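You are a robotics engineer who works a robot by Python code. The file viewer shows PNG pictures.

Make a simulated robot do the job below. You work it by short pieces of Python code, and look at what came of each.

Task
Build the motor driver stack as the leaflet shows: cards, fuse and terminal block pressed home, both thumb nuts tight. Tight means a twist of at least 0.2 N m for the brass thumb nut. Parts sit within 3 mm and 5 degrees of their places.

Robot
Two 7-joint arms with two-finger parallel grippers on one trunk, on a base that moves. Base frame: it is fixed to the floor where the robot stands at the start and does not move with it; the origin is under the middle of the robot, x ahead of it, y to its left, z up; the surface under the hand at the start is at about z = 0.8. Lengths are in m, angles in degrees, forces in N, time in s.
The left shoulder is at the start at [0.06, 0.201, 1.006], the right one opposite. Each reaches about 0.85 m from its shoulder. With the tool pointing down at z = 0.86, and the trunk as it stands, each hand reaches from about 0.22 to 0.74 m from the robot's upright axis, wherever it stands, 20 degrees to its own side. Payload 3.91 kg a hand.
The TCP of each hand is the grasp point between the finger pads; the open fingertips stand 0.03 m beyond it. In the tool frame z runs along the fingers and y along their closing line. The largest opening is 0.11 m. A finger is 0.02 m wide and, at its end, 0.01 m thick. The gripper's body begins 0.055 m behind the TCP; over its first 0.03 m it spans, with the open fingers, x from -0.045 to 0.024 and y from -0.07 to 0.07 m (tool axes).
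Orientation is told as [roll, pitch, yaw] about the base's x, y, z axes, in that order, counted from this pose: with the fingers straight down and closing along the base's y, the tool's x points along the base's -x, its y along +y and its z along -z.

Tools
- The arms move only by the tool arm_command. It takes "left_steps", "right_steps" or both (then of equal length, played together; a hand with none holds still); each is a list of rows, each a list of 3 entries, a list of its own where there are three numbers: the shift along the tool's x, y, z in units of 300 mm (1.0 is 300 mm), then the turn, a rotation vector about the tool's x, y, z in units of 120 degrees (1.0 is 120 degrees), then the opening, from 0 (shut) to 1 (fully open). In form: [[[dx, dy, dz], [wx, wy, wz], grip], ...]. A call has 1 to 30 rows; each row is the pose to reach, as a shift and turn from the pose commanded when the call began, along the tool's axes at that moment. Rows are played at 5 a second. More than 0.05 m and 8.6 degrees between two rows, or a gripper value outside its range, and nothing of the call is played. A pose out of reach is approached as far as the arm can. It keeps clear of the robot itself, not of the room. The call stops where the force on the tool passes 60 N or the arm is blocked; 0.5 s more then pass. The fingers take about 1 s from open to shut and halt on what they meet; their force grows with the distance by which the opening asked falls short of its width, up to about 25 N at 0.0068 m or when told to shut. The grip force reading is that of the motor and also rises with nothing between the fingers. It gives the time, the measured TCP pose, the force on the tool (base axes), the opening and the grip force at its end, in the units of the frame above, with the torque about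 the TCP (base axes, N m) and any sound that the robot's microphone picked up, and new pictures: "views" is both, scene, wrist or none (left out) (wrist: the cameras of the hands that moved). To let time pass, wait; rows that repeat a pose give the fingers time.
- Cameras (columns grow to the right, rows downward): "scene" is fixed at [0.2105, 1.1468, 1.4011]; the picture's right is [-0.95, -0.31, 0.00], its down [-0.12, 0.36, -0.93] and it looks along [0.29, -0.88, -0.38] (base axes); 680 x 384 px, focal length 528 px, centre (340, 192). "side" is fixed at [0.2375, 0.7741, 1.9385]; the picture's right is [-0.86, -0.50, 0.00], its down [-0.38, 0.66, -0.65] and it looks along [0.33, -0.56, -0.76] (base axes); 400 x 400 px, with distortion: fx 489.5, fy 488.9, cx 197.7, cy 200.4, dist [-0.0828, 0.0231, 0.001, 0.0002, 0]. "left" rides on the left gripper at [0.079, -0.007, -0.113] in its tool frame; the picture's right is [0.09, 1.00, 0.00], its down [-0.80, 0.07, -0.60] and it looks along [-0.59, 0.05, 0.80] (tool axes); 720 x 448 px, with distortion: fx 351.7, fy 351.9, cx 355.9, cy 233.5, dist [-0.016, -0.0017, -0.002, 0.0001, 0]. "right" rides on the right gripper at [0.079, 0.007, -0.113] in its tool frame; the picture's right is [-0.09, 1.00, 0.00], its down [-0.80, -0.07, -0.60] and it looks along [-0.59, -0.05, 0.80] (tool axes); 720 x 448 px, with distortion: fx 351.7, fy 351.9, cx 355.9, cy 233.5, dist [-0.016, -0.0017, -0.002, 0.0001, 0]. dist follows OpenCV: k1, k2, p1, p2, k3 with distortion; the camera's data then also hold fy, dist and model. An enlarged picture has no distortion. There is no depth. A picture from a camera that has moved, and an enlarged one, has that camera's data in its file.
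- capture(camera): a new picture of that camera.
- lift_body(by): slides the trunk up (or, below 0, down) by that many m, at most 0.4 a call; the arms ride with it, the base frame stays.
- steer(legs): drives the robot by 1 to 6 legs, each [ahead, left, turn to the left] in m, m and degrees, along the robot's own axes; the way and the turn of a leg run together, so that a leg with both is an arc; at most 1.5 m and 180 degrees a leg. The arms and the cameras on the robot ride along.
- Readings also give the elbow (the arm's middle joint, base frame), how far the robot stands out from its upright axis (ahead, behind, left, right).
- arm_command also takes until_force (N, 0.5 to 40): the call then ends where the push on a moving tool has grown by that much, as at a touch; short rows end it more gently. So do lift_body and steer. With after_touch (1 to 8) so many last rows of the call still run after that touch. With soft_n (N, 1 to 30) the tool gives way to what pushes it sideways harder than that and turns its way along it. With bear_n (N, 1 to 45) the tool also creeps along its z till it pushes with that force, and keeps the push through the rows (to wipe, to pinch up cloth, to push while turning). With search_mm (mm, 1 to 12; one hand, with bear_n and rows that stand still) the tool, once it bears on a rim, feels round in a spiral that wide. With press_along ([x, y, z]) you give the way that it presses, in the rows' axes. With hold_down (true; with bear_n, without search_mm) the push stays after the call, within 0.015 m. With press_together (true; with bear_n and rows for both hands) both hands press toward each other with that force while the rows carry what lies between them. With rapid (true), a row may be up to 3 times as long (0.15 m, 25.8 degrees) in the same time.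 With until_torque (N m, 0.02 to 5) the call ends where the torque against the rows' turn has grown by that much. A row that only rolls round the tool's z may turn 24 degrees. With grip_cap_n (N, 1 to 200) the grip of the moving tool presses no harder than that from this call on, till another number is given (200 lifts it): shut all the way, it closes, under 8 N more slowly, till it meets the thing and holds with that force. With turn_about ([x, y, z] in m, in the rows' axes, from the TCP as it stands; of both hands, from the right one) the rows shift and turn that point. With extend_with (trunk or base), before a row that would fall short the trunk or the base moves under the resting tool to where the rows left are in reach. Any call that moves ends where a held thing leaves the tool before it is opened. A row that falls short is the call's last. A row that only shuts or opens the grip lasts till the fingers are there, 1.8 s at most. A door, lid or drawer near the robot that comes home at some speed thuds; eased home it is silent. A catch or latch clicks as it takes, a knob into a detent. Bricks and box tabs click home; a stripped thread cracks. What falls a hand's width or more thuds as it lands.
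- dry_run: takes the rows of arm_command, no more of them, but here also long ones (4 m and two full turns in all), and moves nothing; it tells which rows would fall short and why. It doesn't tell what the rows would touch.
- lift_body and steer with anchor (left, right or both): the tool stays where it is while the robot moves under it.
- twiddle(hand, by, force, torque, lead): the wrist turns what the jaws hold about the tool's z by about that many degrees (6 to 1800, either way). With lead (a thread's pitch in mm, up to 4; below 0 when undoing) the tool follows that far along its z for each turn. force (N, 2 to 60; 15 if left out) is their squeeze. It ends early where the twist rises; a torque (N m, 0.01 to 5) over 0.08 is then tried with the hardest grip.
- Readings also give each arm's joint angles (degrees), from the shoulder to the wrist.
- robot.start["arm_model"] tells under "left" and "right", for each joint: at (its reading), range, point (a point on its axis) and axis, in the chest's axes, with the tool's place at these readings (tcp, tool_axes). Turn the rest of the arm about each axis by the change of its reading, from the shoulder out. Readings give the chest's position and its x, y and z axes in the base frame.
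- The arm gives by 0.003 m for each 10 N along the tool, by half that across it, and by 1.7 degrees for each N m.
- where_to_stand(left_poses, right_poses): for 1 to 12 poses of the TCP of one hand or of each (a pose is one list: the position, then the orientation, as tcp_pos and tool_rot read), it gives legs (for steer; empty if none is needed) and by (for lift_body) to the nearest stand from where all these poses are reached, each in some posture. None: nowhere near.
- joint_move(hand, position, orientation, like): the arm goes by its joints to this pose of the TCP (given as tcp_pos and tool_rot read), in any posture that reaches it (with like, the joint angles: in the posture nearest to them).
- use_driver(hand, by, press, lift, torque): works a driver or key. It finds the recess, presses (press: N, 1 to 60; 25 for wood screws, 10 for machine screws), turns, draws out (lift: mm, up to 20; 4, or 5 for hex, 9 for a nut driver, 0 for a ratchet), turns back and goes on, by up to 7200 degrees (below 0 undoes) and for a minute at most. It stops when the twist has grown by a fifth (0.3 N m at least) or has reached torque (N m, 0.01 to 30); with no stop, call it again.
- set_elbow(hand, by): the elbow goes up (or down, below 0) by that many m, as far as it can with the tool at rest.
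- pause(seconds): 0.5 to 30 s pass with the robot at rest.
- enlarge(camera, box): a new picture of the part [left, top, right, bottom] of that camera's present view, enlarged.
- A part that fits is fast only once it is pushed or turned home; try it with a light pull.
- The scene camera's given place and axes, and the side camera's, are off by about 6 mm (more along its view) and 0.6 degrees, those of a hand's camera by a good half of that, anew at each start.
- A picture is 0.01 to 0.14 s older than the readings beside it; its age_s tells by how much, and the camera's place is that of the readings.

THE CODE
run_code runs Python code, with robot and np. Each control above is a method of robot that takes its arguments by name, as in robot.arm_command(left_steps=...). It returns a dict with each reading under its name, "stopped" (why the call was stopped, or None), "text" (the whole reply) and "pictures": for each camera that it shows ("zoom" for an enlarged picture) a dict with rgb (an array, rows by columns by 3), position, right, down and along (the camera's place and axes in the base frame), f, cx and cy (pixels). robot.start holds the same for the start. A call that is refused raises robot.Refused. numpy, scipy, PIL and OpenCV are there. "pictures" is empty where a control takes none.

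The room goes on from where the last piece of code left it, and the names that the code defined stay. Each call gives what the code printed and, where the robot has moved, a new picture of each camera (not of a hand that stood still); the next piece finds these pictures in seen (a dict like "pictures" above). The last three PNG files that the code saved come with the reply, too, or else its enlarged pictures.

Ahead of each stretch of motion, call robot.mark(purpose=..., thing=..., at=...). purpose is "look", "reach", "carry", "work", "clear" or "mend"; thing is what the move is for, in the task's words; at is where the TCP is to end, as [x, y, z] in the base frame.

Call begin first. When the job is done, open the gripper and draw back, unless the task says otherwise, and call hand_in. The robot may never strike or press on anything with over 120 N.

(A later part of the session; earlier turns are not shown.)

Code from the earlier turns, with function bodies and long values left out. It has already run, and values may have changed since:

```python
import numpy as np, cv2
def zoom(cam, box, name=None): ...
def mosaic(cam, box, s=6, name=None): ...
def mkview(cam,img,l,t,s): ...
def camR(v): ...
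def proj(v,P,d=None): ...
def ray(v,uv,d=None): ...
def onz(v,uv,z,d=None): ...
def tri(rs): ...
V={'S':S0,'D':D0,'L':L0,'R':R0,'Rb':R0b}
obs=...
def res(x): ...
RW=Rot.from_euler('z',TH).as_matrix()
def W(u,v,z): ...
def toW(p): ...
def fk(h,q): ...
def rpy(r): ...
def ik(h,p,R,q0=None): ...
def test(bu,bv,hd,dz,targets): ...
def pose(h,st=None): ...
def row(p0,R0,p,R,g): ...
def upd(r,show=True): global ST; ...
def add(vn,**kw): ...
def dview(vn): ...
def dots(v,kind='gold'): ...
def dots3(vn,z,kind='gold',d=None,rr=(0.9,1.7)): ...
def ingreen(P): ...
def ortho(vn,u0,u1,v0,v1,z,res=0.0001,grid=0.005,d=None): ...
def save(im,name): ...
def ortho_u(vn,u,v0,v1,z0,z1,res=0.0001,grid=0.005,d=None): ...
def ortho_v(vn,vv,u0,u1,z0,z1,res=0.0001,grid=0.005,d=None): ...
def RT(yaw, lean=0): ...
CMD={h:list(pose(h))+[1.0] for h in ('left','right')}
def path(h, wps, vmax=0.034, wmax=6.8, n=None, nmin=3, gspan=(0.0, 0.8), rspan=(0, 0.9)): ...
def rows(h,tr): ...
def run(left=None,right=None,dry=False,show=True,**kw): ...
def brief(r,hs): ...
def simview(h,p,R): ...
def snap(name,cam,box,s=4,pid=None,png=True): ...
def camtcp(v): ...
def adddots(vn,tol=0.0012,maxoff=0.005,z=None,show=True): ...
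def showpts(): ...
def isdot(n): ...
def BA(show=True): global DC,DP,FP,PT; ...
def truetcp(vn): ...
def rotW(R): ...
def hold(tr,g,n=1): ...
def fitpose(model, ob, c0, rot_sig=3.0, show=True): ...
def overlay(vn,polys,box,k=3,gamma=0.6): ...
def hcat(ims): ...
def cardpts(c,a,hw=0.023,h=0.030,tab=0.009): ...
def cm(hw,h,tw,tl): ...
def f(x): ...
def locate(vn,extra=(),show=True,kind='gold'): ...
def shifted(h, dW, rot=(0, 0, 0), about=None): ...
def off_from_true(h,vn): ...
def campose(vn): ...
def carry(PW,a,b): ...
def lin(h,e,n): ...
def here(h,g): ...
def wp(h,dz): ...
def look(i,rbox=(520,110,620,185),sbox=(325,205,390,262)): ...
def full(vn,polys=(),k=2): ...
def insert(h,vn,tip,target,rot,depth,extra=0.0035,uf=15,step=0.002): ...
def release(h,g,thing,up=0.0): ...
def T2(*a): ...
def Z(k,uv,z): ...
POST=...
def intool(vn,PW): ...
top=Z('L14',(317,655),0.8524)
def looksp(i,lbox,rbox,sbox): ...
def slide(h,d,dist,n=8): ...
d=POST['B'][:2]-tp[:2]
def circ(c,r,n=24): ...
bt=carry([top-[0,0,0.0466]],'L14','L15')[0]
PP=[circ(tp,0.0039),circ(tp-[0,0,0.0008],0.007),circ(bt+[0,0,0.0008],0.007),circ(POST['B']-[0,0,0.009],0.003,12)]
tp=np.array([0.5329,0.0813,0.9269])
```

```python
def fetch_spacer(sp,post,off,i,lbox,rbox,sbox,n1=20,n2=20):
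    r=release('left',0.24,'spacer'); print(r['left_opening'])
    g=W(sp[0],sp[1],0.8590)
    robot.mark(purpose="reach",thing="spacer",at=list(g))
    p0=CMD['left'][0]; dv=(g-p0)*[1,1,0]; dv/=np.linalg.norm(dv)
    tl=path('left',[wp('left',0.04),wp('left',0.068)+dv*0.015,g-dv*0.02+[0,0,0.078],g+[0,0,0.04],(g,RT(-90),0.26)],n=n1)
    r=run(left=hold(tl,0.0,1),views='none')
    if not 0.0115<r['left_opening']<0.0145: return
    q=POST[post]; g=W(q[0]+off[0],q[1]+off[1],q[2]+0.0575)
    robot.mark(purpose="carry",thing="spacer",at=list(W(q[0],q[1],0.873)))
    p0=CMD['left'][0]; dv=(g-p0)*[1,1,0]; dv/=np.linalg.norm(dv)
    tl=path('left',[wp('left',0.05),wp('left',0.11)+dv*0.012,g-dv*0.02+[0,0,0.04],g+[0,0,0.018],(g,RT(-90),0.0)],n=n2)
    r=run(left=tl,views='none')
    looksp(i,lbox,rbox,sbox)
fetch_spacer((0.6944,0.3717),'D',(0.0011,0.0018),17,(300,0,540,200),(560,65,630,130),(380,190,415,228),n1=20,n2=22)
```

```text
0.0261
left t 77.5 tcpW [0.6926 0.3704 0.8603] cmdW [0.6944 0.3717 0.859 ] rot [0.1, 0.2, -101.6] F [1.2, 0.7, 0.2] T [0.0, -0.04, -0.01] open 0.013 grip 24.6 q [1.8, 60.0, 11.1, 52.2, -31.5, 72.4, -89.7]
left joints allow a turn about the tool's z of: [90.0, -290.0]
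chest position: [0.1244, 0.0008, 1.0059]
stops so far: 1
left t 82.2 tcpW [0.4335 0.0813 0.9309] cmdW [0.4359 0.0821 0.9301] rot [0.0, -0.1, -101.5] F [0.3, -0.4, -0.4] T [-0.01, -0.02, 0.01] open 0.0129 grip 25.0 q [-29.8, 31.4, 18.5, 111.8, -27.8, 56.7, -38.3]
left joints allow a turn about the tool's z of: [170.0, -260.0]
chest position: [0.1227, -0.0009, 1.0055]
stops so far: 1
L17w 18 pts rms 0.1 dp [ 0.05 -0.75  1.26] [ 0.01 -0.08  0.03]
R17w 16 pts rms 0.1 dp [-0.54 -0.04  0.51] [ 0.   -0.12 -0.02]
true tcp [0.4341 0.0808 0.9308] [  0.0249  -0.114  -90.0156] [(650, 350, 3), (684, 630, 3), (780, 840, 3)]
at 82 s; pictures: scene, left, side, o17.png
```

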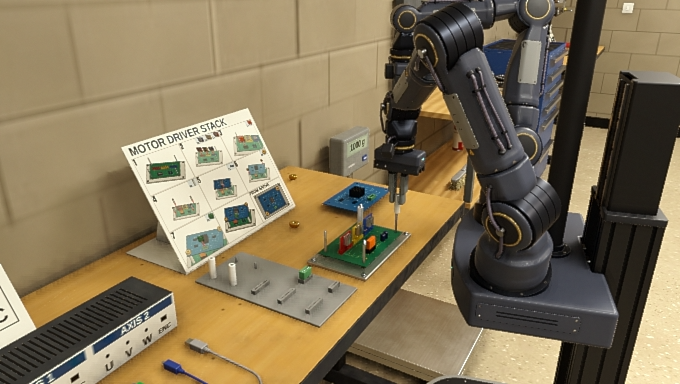

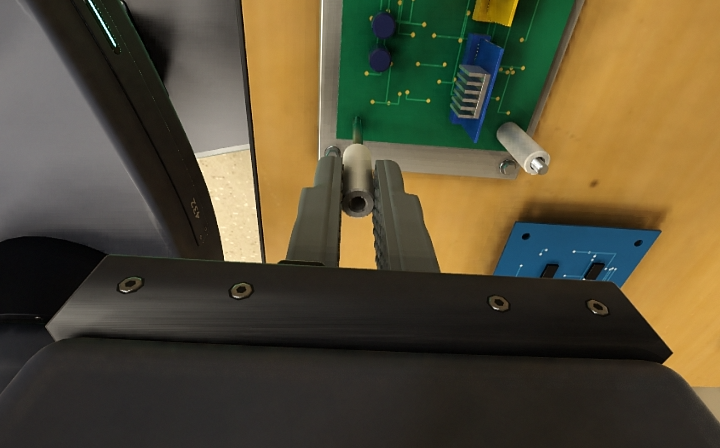

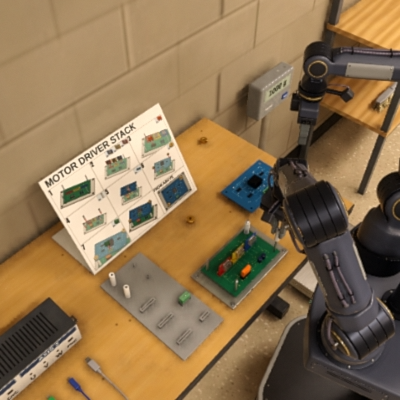

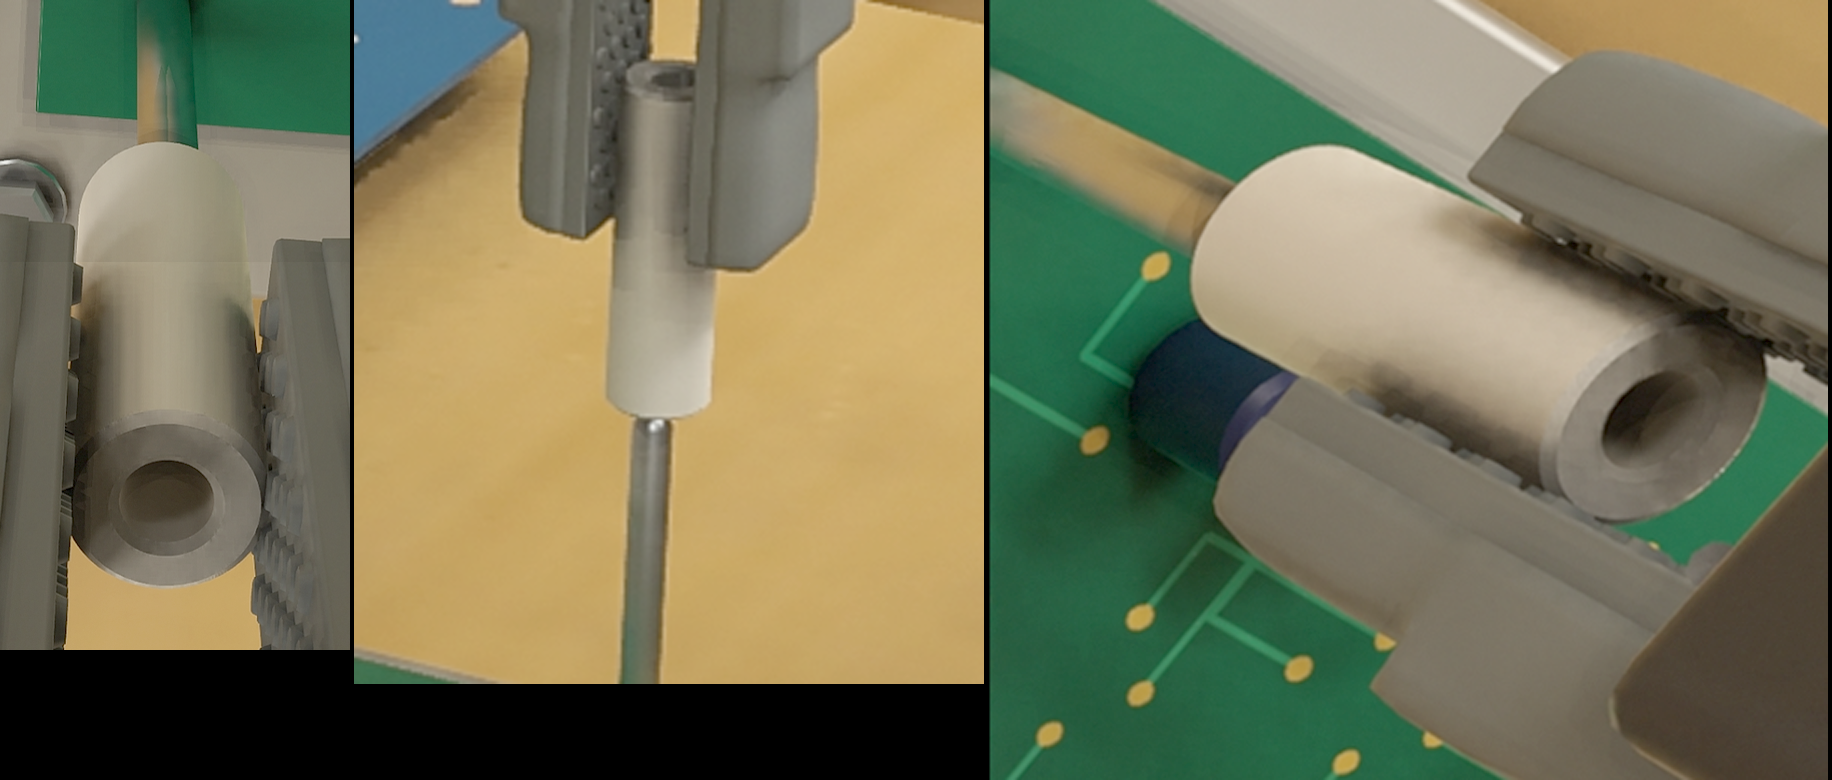

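```python
tp=T2(('L17',(316.5,657)),('R17',((1664-988)/2,418/2))); print('top',tp,intool('L17',tp))
def seat(tp,post,vn):
    ax=toW(truetcp(vn)[1][:,2]); mid=tp+ax*0.035
    d=POST[post][:2]-mid[:2]; print('d',d)
    if np.abs(d).max()>0.0025: return None
    return run(left=slide('left',d,tp[2]-0.8667+0.0012),until_force=6,views='none')
r=seat(tp,'D','L17')
snap('L18w','left',[300,0,540,200],s=3,pid='L18',png=False); locate('L18w')
print(carry([tp],'L17','L18w'))
save(V['L18w']['rgb'],'o18.png')
```

```text
top [0.4338 0.0815 0.9229] [ 0.0007 -0.0003  0.0079]
d [ 0.001  -0.0011]
left t 85.7 tcpW [0.4357 0.0814 0.8762] cmdW [0.4369 0.081  0.8727] rot [0.0, -0.1, -101.5] F [0.2, 0.4, 0.1] T [0.0, 0.0, 0.01] open 0.0129 grip 25.0 q [-29.4, 38.2, 16.1, 115.0, -33.7, 47.7, -33.8]
left joints allow a turn about the tool's z of: [160.0, -280.0]
chest position: [0.1227, -0.001, 1.0054]
stops so far: 1
stopped in row 11 (left hand): the force on the tool changed by as much as was asked; the commanded pose now lies on the row's line, as far along as the tool got
L18w 13 pts rms 0.09 dp [0.7  0.91 1.25] [-0.06  0.03  0.  ]
[[0.4346 0.0805 0.8673]]
at 86 s; pictures: scene, left, side, o18.png
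```

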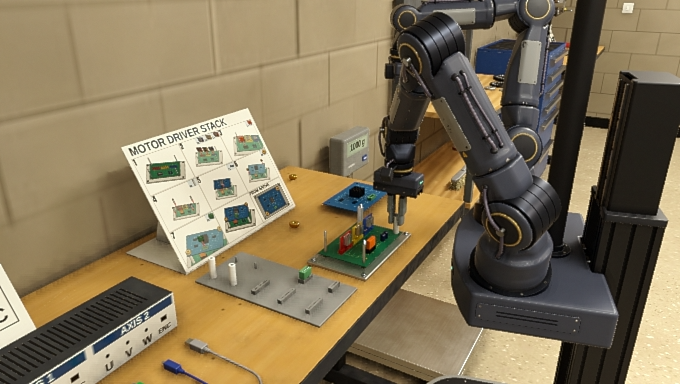

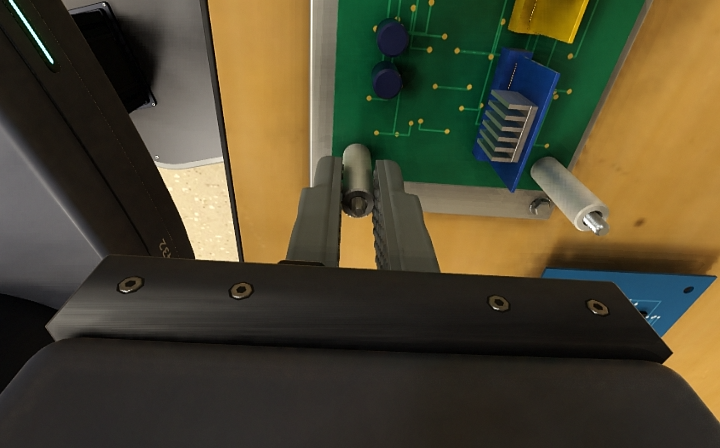

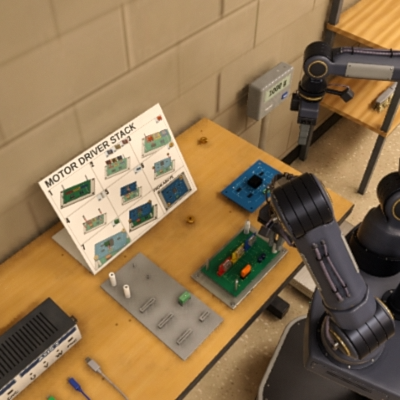

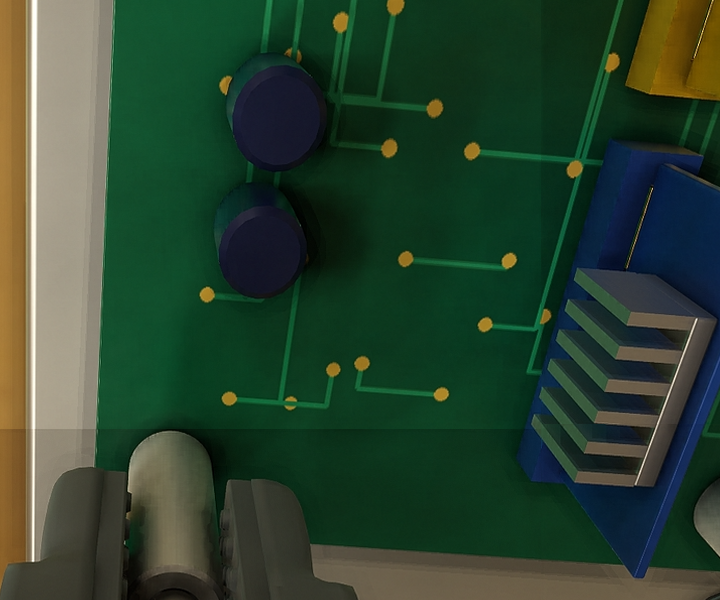

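```python
CMD['left'][0][2]=0.8745
fetch_spacer((0.6401,0.4460),'A',(0.0010,0.0010),19,(130,60,400,270),(595,200,665,265),(308,207,343,245),n1=22,n2=16)
```

```text
0.0272
left t 92.1 tcpW [0.6383 0.4452 0.8614] cmdW [0.6401 0.446  0.859 ] rot [-0.1, -0.2, -101.5] F [-0.2, -0.1, 0.2] T [0.02, 0.0, 0.01] open 0.013 grip 25.1 q [10.7, 51.9, 10.5, 62.4, -30.6, 67.8, -96.5]
left joints allow a turn about the tool's z of: [80.0, -310.0]
chest position: [0.1226, 0.0008, 1.0054]
stops so far: 1
left t 95.6 tcpW [0.5326 0.2516 0.9322] cmdW [0.5344 0.2512 0.9301] rot [-0.1, -0.2, -101.5] F [-0.5, -0.4, -0.6] T [-0.01, 0.05, 0.0] open 0.0129 grip 25.6 q [-7.1, 31.2, 13.8, 98.2, -29.6, 61.9, -68.4]
left joints allow a turn about the tool's z of: [120.0, -310.0]
chest position: [0.1222, 0.0004, 1.0054]
stops so far: 1
L19w 24 pts rms 0.17 dp [-0.12  0.48  1.94] [0.01 0.03 0.  ]
R19w 27 pts rms 0.11 dp [-0.6  -0.21  0.61] [-0.   -0.11  0.01]
true tcp [0.5332 0.2501 0.9316] [ -0.1537  -0.151  -89.987 ] [(650, 350, 3), (684, 630, 3), (780, 840, 3)]
at 96 s; pictures: scene, left, side, o19.png
```

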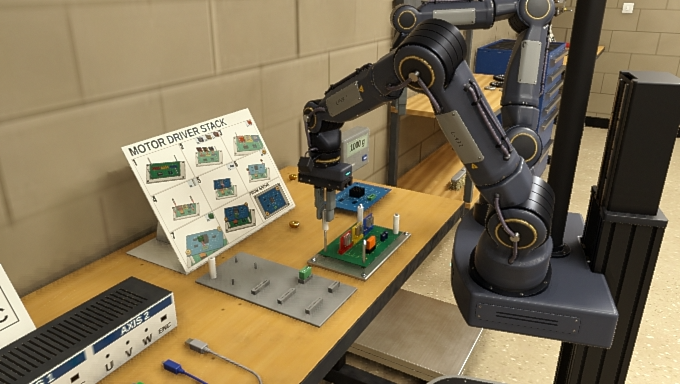

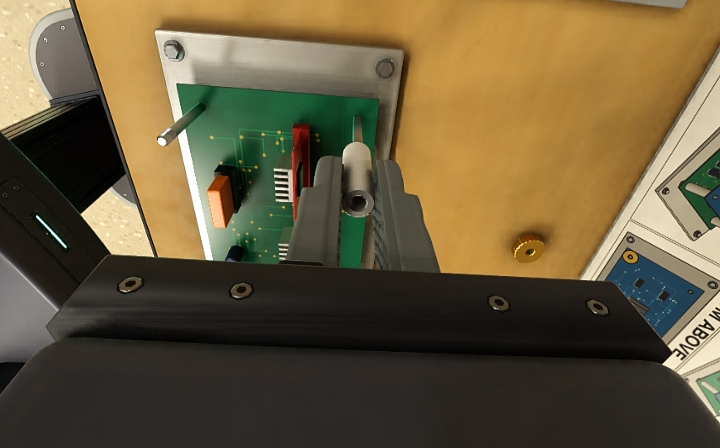

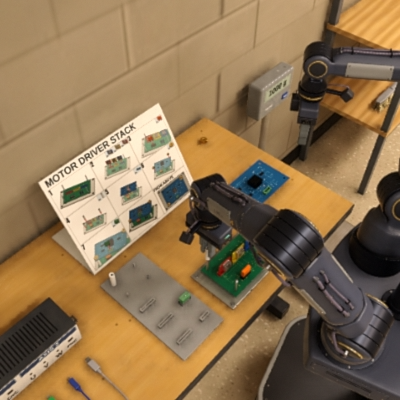

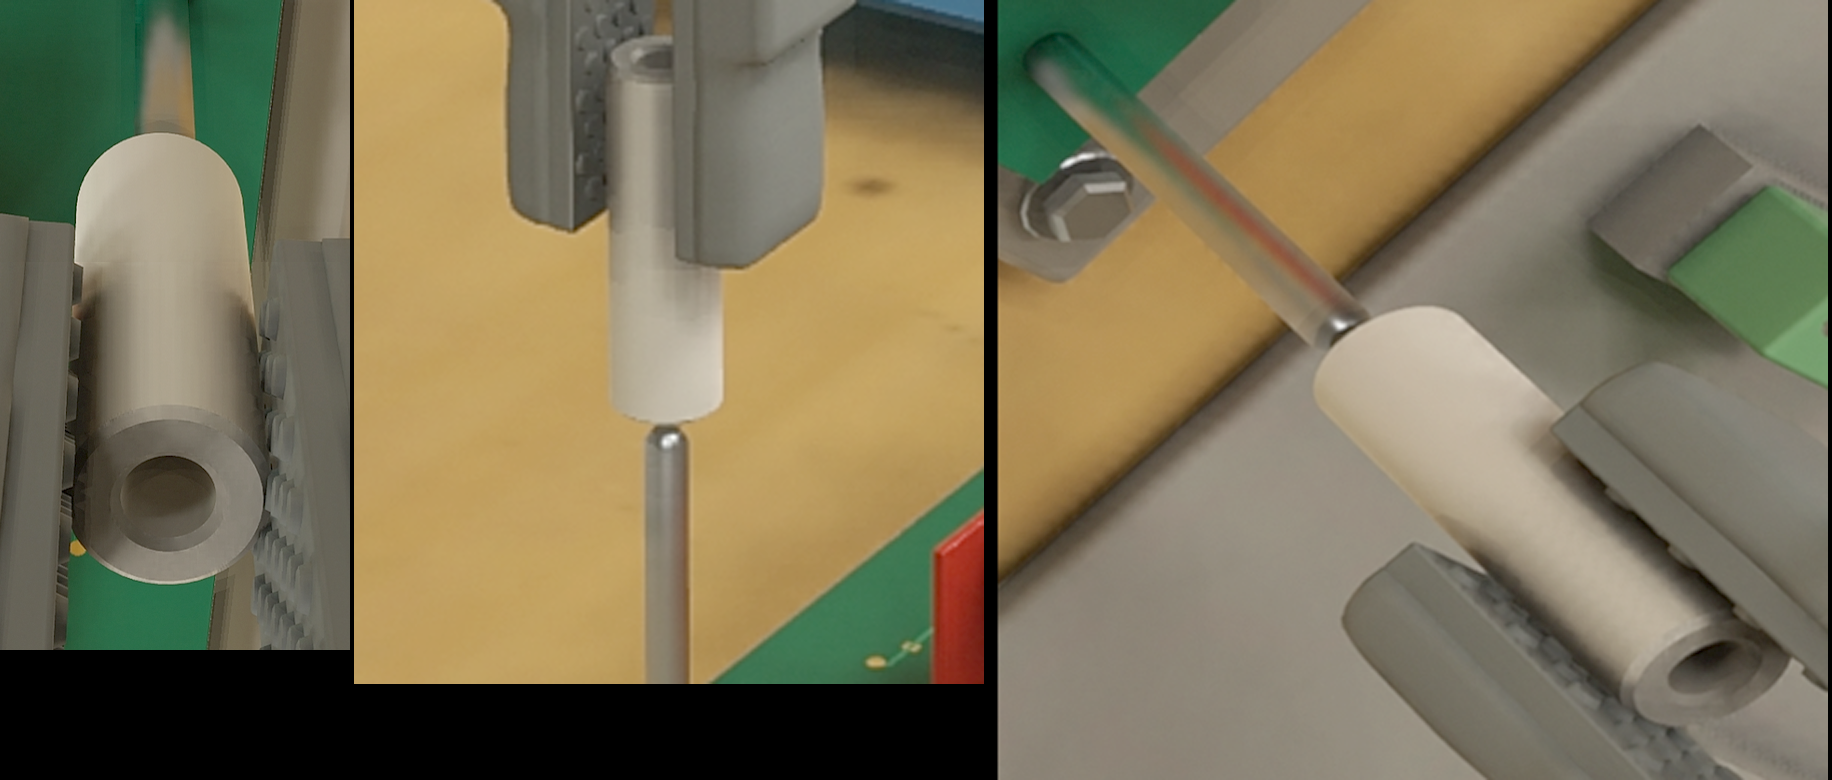

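```python
tp=T2(('L19',(318,653)),('R19',((1712-988)/2,670/2))); print('top',tp,intool('L19',tp))
def seat(tp,post,vn,extra=0.0006):
    ax=toW(truetcp(vn)[1][:,2]); mid=tp+ax*0.035
    d=POST[post][:2]-mid[:2]; print('d',d)
    if np.abs(d).max()>0.0025: return None
    return run(left=slide('left',d,tp[2]-0.8667+extra),until_force=8,views='none')
r=seat(tp,'A','L19')
snap('L20w','left',[130,60,400,270],s=3,pid='L20',png=False); locate('L20w')
print(carry([tp],'L19','L20w'))
save(V['L20w']['rgb'],'o20.png')
```

```text
top [0.533  0.2513 0.9239] [ 0.0012 -0.0002  0.0077]
d [ 0.0005 -0.001 ]
left t 98.6 tcpW [0.5346 0.251  0.8745] cmdW [0.5349 0.2502 0.8723] rot [-0.2, -0.2, -101.5] F [-0.8, 0.5, 2.6] T [0.0, -0.02, 0.0] open 0.0129 grip 24.9 q [-6.4, 37.0, 11.4, 101.2, -33.1, 53.3, -65.9]
left joints allow a turn about the tool's z of: [120.0, -310.0]
chest position: [0.1225, 0.0002, 1.0071]
stops so far: 1
L20w 11 pts rms 0.13 dp [ 0.26 -0.11  0.47] [ 0.02 -0.    0.04]
[[0.5337 0.25   0.867 ]]
at 99 s; pictures: scene, left, side, o20.png
```

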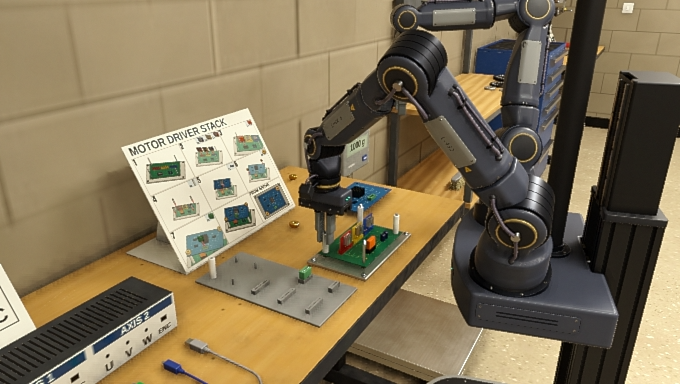

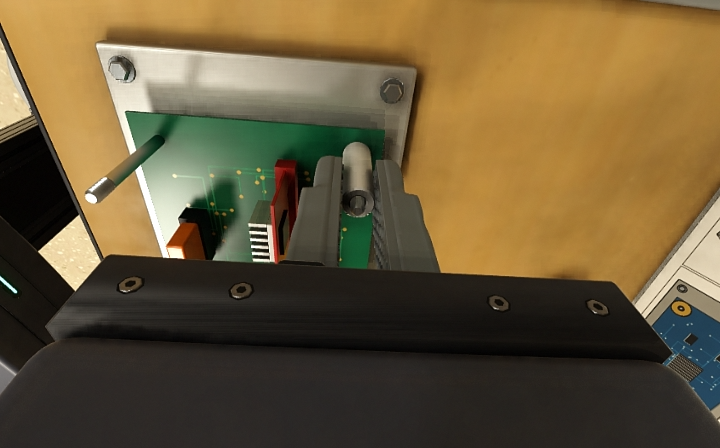

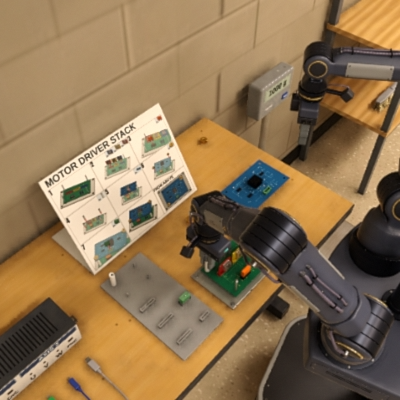

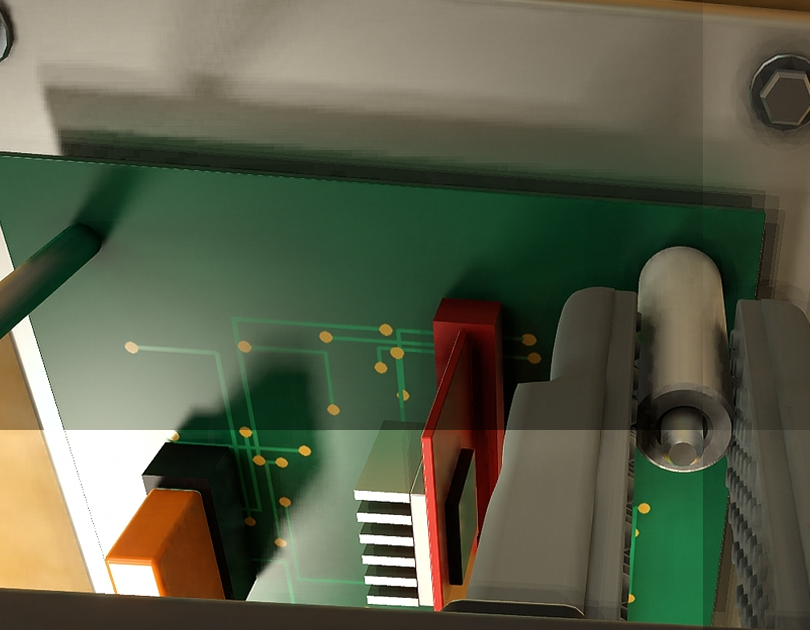

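```python
fetch_spacer((0.6950,0.4465),'C',(0.0015,0.0003),21,(320,100,580,272),(660,130,720,195),(348,222,383,260),n1=18,n2=19)
```

```text
0.027
left t 103.9 tcpW [0.6952 0.4446 0.8607] cmdW [0.695  0.4465 0.859 ] rot [0.2, 0.1, -101.7] F [-0.1, -0.4, 0.1] T [0.0, 0.03, -0.01] open 0.013 grip 24.9 q [7.3, 62.4, 10.5, 42.5, -30.3, 76.2, -99.6]
left joints allow a turn about the tool's z of: [80.0, -290.0]
chest position: [0.124, -0.0003, 1.0054]
stops so far: 1
left t 108.0 tcpW [0.4346 0.2514 0.9354] cmdW [0.4365 0.2505 0.9326] rot [0.0, 0.1, -101.7] F [1.3, 0.0, -0.2] T [0.01, 0.0, 0.0] open 0.0129 grip 24.5 q [-5.9, 17.0, 15.0, 117.9, -28.1, 56.4, -66.0]
left joints allow a turn about the tool's z of: [140.0, -250.0]
chest position: [0.1217, -0.0003, 1.0055]
stops so far: 1
L21w 15 pts rms 0.09 dp [-0.01  0.75  0.36] [-0.04  0.   -0.01]
R21w 28 pts rms 0.11 dp [-0.65 -0.12  0.51] [ 0.01 -0.13  0.01]
true tcp [0.4357 0.2493 0.9345] [ -0.0478   0.0006 -90.11  ] [(650, 350, 3), (684, 630, 3), (780, 720, 3)]
at 108 s; pictures: scene, left, side, o21.png
```

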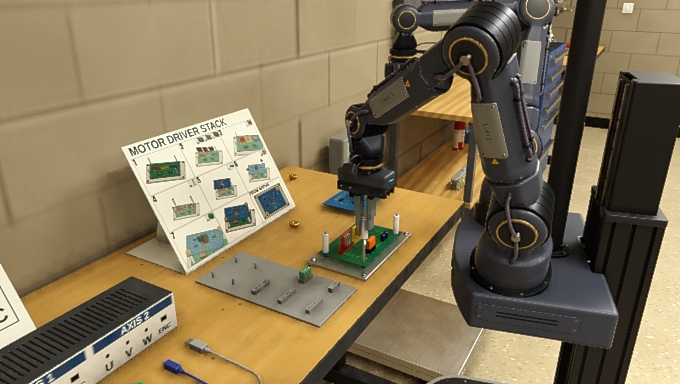

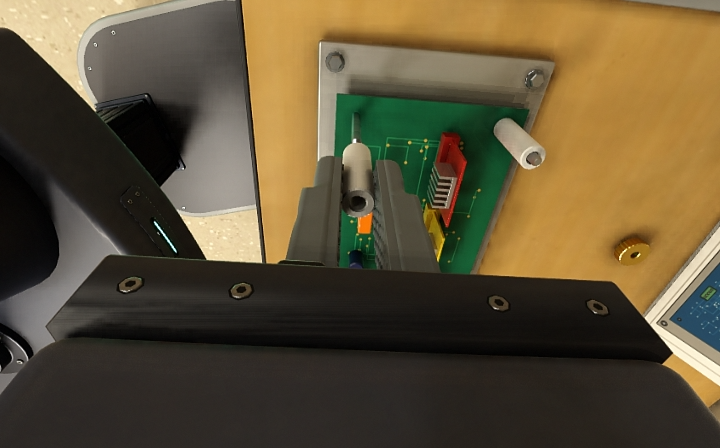

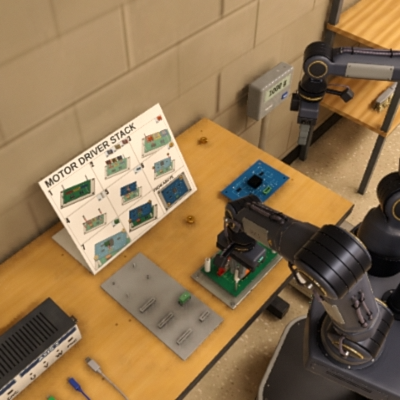

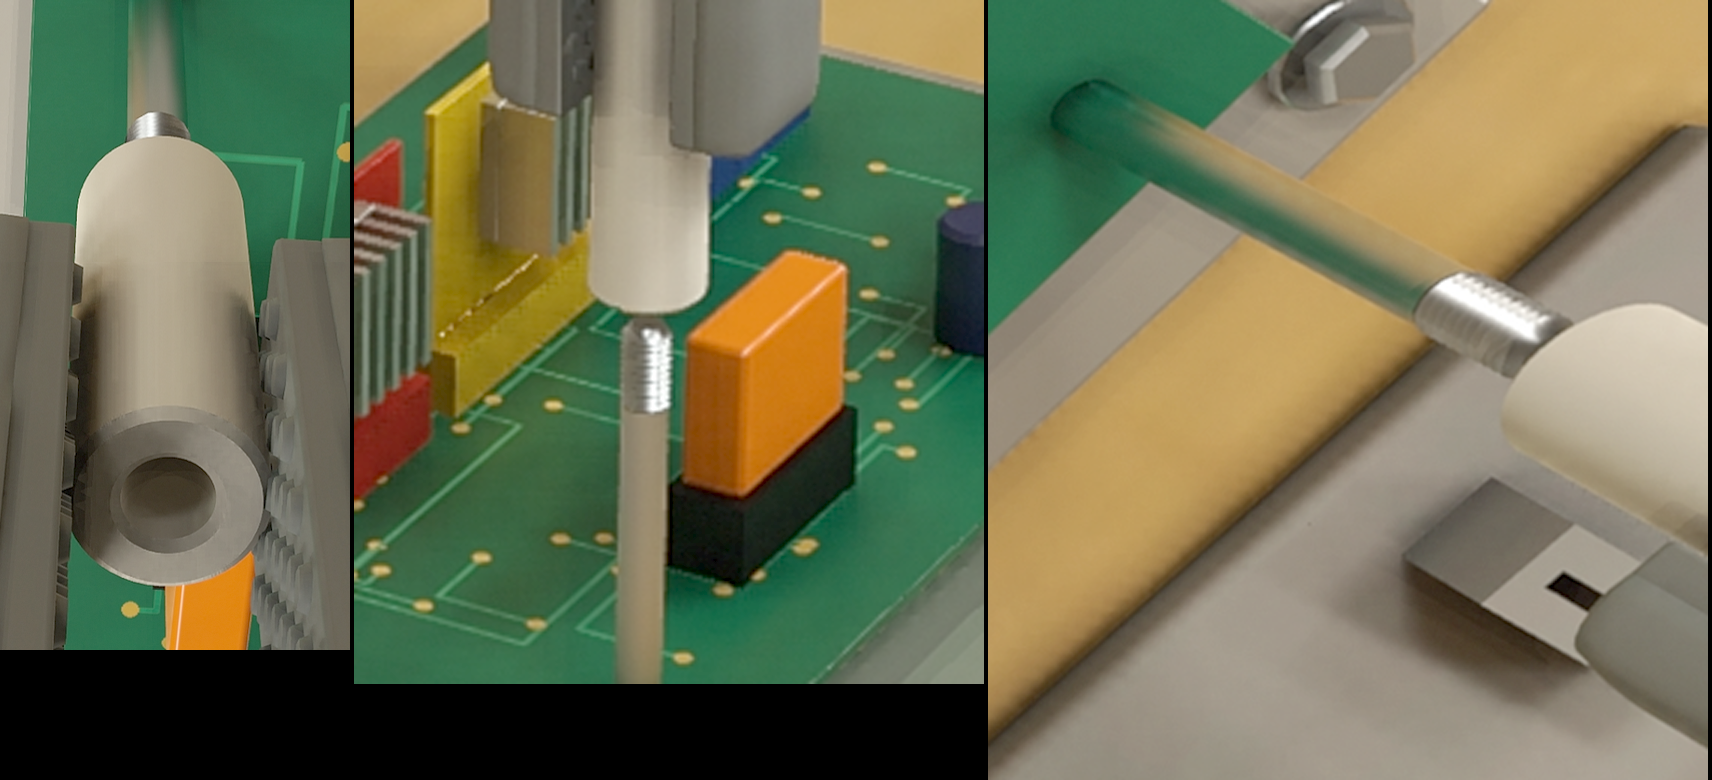

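```python
tp=Z('L21',(318,654),0.9345-0.0078); print('top',tp,intool('L21',tp))
r=seat(tp,'C','L21')
snap('L22w','left',[320,100,580,272],s=3,pid='L22',png=False); locate('L22w')
print(carry([tp],'L21','L22w'))
snap('R22w','right',[470,60,640,220],s=4,pid='R22',png=False); locate('R22w')
snap('R22','right',[235,70,432,232],s=6,pid='R22')
```

```text
top [0.4356 0.2503 0.9267] [ 0.001  -0.0001  0.0078]
d [-0.0006 -0.0001]
left t 111.1 tcpW [0.4351 0.2519 0.8747] cmdW [0.4359 0.2504 0.872 ] rot [0.1, 0.1, -101.7] F [0.8, -0.3, 2.2] T [0.03, 0.01, 0.0] open 0.0129 grip 24.8 q [-5.5, 24.6, 11.5, 122.1, -35.0, 45.2, -61.0]
left joints allow a turn about the tool's z of: [140.0, -320.0]
chest position: [0.1218, -0.0004, 1.0055]
stops so far: 1
L22w 7 pts rms 0.11 dp [0.55 0.44 1.44] [ 0.01 -0.05  0.01]
[[0.435  0.2506 0.8663]]
R22w 25 pts rms 0.11 dp [-0.56 -0.19  0.54] [-0.   -0.12  0.  ]
at 111 s; pictures: scene, left, side, R22.png
```

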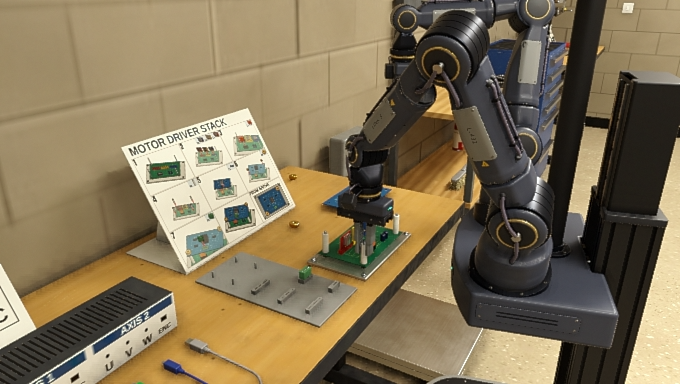

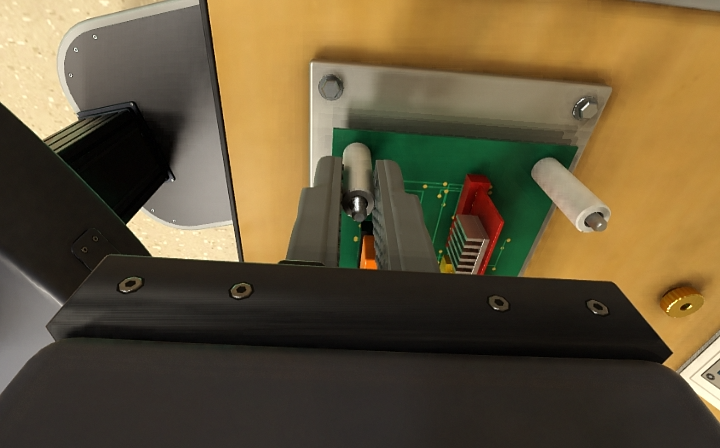

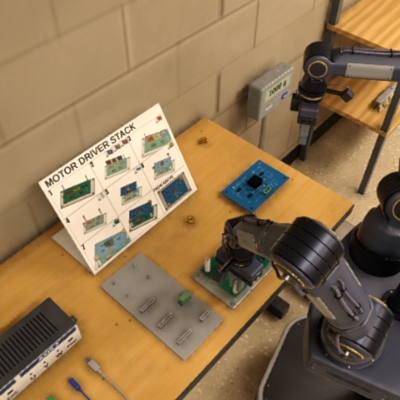

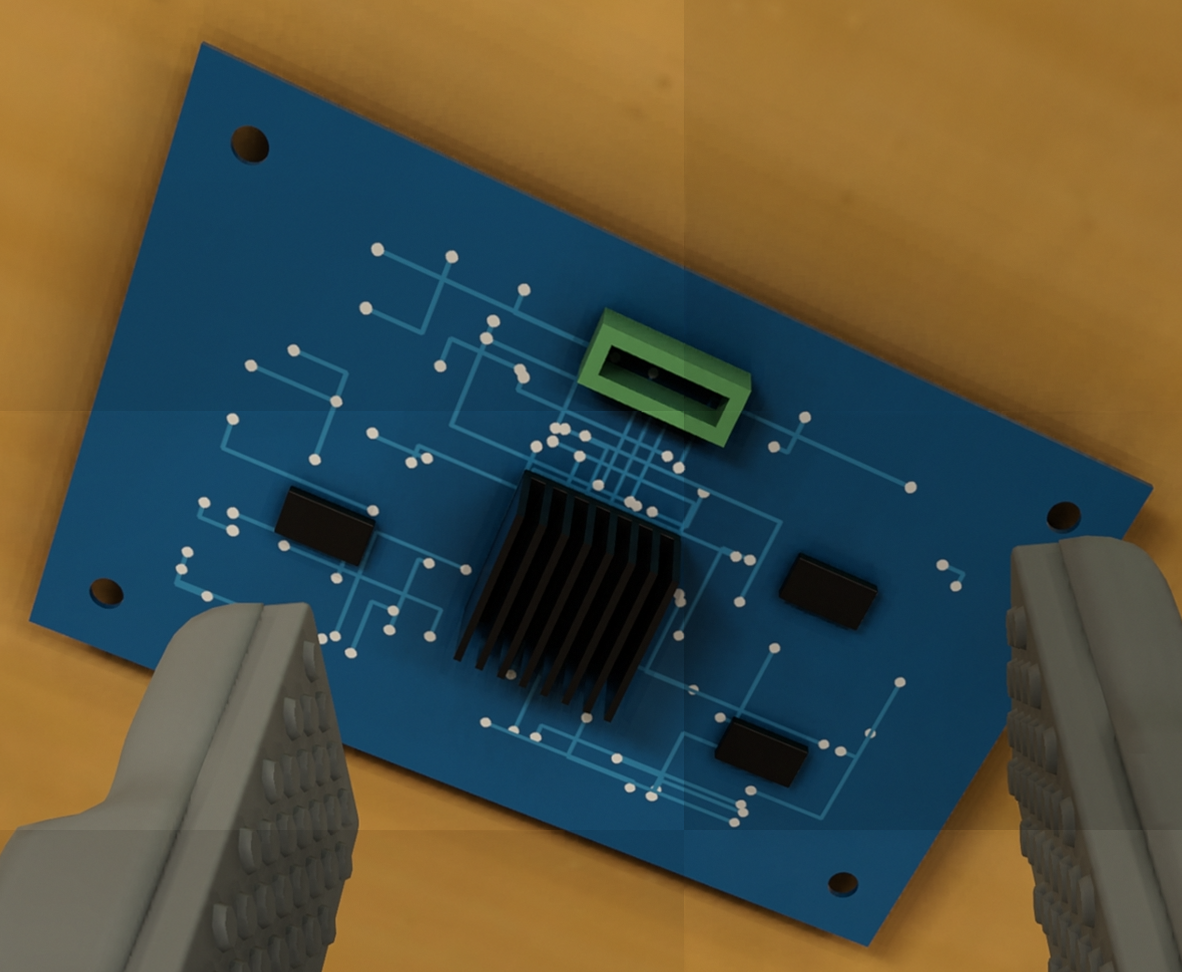

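```python
for n,uv in dict(hD=(250,145),hB=(106,593),hC=(1064,516),hA=(843,885)).items():
    print(n,T2(('R22',uv),*[(k,u) for k,u in obs[n].items() if k in('R1b','Rb')]),Z('R22',uv,0.8155),Z('R1b',obs[n]['R1b'],0.8155))
print('sink far corners',T2(('R22',(457,660)),('R1b',(416,492))),T2(('R22',(610,721)),('R1b',(549,510))))
print('socket',T2(('R22',(578,382)),('R1b',(417,252))),T2(('R22',(724,447)),('R1b',(550,274))))
im=[ortho(k,0.565,0.66,-0.125,-0.055,0.8425,res=0.00015) for k in ('R22','R1b','D')]
save(hcat([(255*(i/255.)**0.7).astype(np.uint8) for i in im]),'o22.png')
save(hcat([ortho_v('S',-0.0725,0.60,0.66,0.805,0.855,res=0.00012),ortho_v('S',0.145,0.67,0.71,0.795,0.825,res=0.00007),ortho('R1b',0.675,0.705,0.13,0.16,0.8127,res=0.00007)]),'o23.png')
```

```text
hD [ 0.5797 -0.1755  0.8147] [ 0.5797 -0.1754  0.8155] [ 0.5792 -0.175   0.8155]
hB [ 0.6782 -0.1758  0.8144] [ 0.678  -0.1757  0.8155] [ 0.6771 -0.1752  0.8155]
hC [ 0.5798 -0.0051  0.8156] [ 0.5798 -0.0051  0.8155] [ 0.5797 -0.0051  0.8155]
hA [ 0.678  -0.0053  0.8158] [ 0.6785 -0.0051  0.8155] [ 0.678  -0.0054  0.8155]
sink far corners [ 0.6501 -0.1065  0.8372] [ 0.6499 -0.0735  0.8373]
socket [ 0.5919 -0.1053  0.8249] [ 0.5926 -0.0746  0.8233]
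at 111 s; pictures: o22.png, o23.png
```

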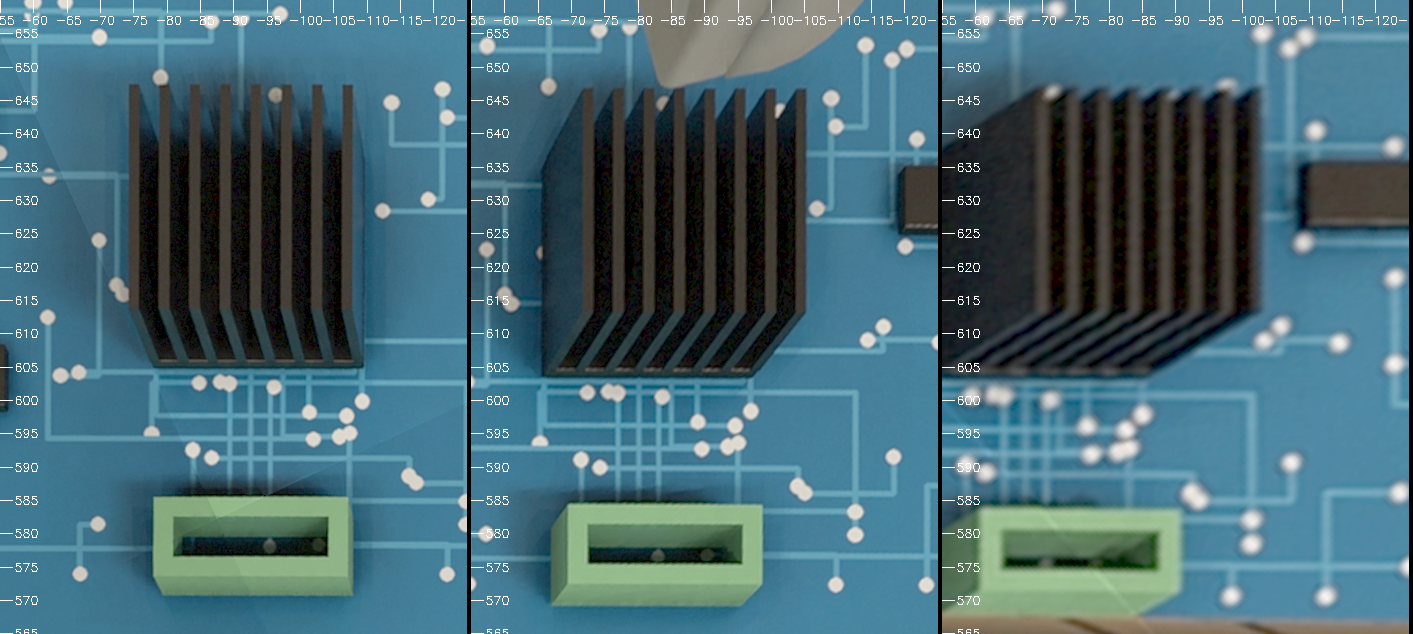

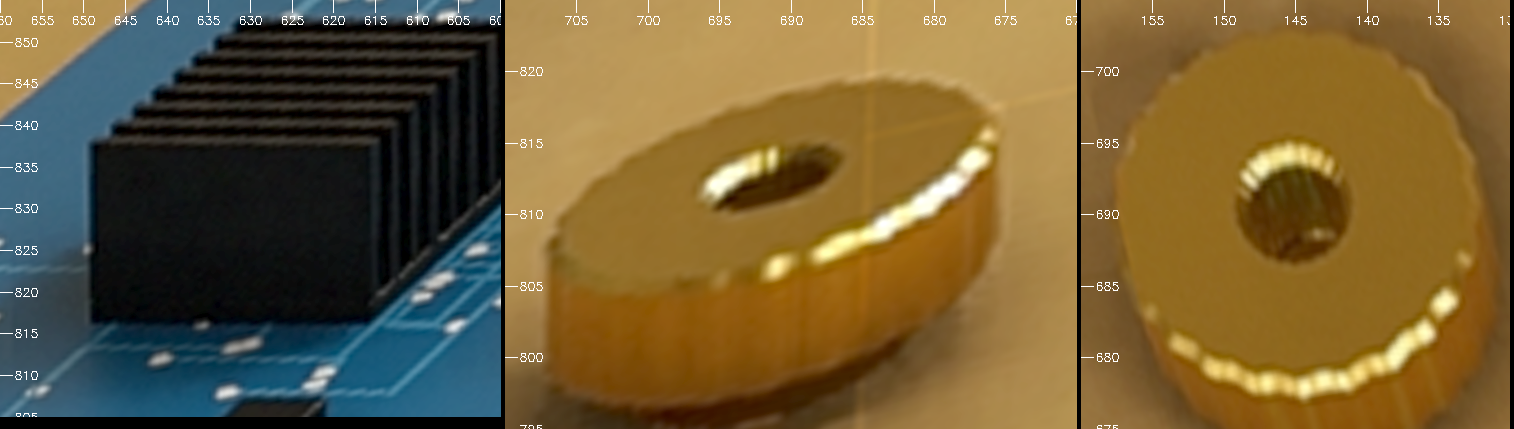

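```python
tips=np.array([RW@POST[k] for k in 'ABCD'])
for pk,yaw in [((0.49,0.43,1.08),-45),((0.50,0.43,1.08),-30),((0.48,0.42,1.10),-40),((0.50,0.42,1.10),-55)]:
    print(pk,yaw,np.round(proj(simview('left',W(*pk),RT(yaw)),tips)).tolist())
for z in (0.915,0.93):
    print('right, over the stack',np.round(proj(simview('right',W(0.486,0.165,z),RT(0)),tips)).tolist())
    print('  yaw 90',np.round(proj(simview('right',W(0.486,0.165,z),RT(90)),tips)).tolist())
print(toW(truetcp('R22')[0]),toW(CMD['right'][0]),rotW(truetcp('R22')[1]))
```

```text
(0.49, 0.43, 1.08) -45 [[258.0, 227.0], [171.0, 297.0], [181.0, 167.0], [98.0, 251.0]]
(0.5, 0.43, 1.08) -30 [[214.0, 194.0], [96.0, 249.0], [142.0, 109.0], [18.0, 180.0]]
(0.48, 0.42, 1.1) -40 [[262.0, 212.0], [167.0, 275.0], [193.0, 146.0], [98.0, 224.0]]
(0.5, 0.42, 1.1) -55 [[285.0, 219.0], [217.0, 298.0], [206.0, 171.0], [147.0, 263.0]]
right, over the stack [[516.0, 239.0], [217.0, 262.0], [565.0, 41.0], [142.0, 80.0]]
  yaw 90 [[294.0, 301.0], [200.0, -30.0], [450.0, 294.0], [485.0, -62.0]]
right, over the stack [[507.0, 224.0], [225.0, 246.0], [548.0, 36.0], [159.0, 72.0]]
  yaw 90 [[297.0, 284.0], [214.0, -30.0], [445.0, 277.0], [473.0, -59.0]]
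[ 0.5203 -0.1112  1.101 ] [ 0.52 -0.11  1.1 ] [-0.1851  0.1536 29.7621]
at 111 s; pictures: none, as the robot has not moved
```

```python
r=release('left',0.26,'spacer'); print(r['left_opening'])
g=W(0.6310,-0.0892,0.8502)
robot.mark(purpose="reach",thing="top board",at=list(g))
tl=path('left',[wp('left',0.05),wp('left',0.10)+W(0.005,0.03,0),(W(0.50,0.43,1.08),RT(-30),0.26)],n=18,rspan=(0.2,1.0))
tr=path('right',[W(0.625,-0.091,0.98),g+[0,0,0.05],(g,RT(0.2),0.44)],n=18,rspan=(0,0.7))
r=run(left=tl,right=hold(tr,0.0,1))
```

```text
0.029
left t 116.8 tcpW [0.4987 0.4311 1.0802] cmdW [0.5  0.43 1.08] rot [-0.2, -0.2, -42.0] F [-0.1, -0.8, 1.2] T [-0.02, 0.0, -0.04] open 0.029 grip 0.1 q [1.8, 16.6, 3.1, 78.2, -20.7, 85.8, -42.1]
right t 116.8 tcpW [ 0.6303 -0.092   0.851 ] cmdW [ 0.631  -0.0892  0.8502] rot [-0.2, 0.3, -11.6] F [-0.7, 0.8, 1.8] T [-0.18, -0.07, -0.04] open 0.0336 grip 24.8 q [-6.7, 34.0, -12.3, 101.6, -18.6, 45.5, 24.1]
left joints allow a turn about the tool's z of: [140.0, -220.0]
right joints allow a turn about the tool's z of: [210.0, -220.0]
chest position: [0.123, 0.0006, 1.0052]
stops so far: 1
at 117 s; pictures: scene, right, left, side
```

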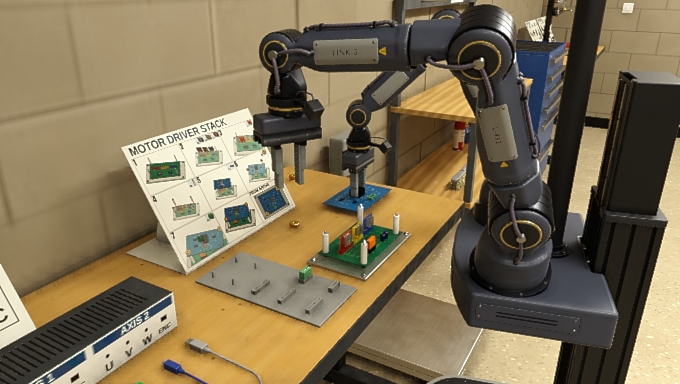

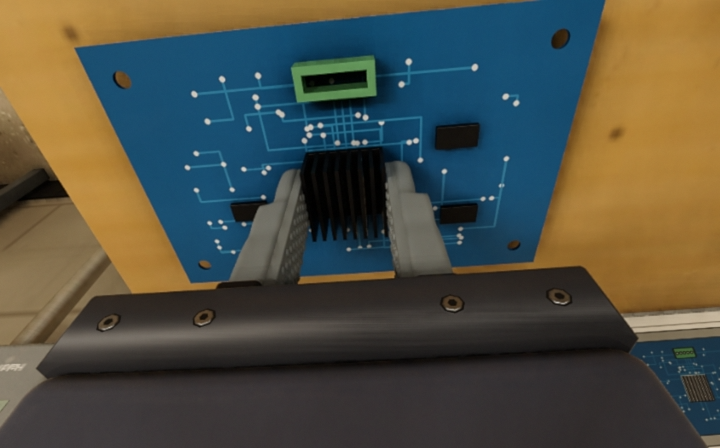

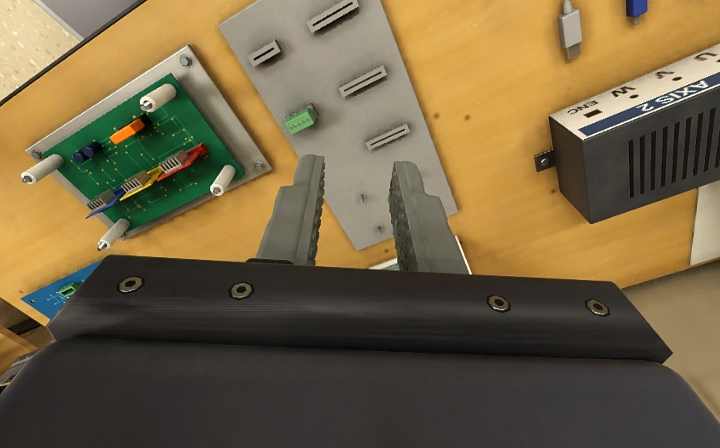

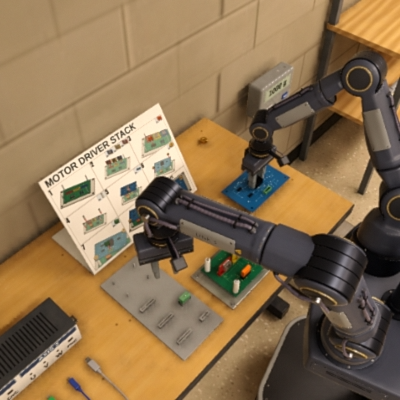

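```python
snap('L23','left',[10,40,275,260],s=5,pid='L23'); locate('L23')
snap('R23','right',[70,0,610,285],s=3,pid='R23',png=False)
g=W(0.4841+0.0020,0.1652+0.0012,0.9175)
robot.mark(purpose="carry",thing="top board",at=list(g-[0,0,0.015]))
tr=path('right',[wp('right',0.05),wp('right',0.115)+W(-0.01,0.015,0),g+W(0.008,-0.02,0.045),g+[0,0,0.02],(g,RT(0.2),0.0)],n=21)
r=run(right=tr)
```

```text
L23 40 pts rms 0.11 dp [0.23 0.39 1.06] [ 0.04 -0.02  0.01]
right t 121.2 tcpW [0.4862 0.1652 0.9176] cmdW [0.4861 0.1664 0.9175] rot [-0.3, 0.3, -11.6] F [1.3, -0.3, -1.1] T [-0.01, -0.02, -0.03] open 0.0336 grip 24.9 q [-41.6, 40.4, -3.0, 97.5, -16.1, 56.3, 64.1]
right joints allow a turn about the tool's z of: [170.0, -270.0]
chest position: [0.1225, 0.0013, 1.0051]
stops so far: 1
at 121 s; pictures: scene, right, side, L23.png
```

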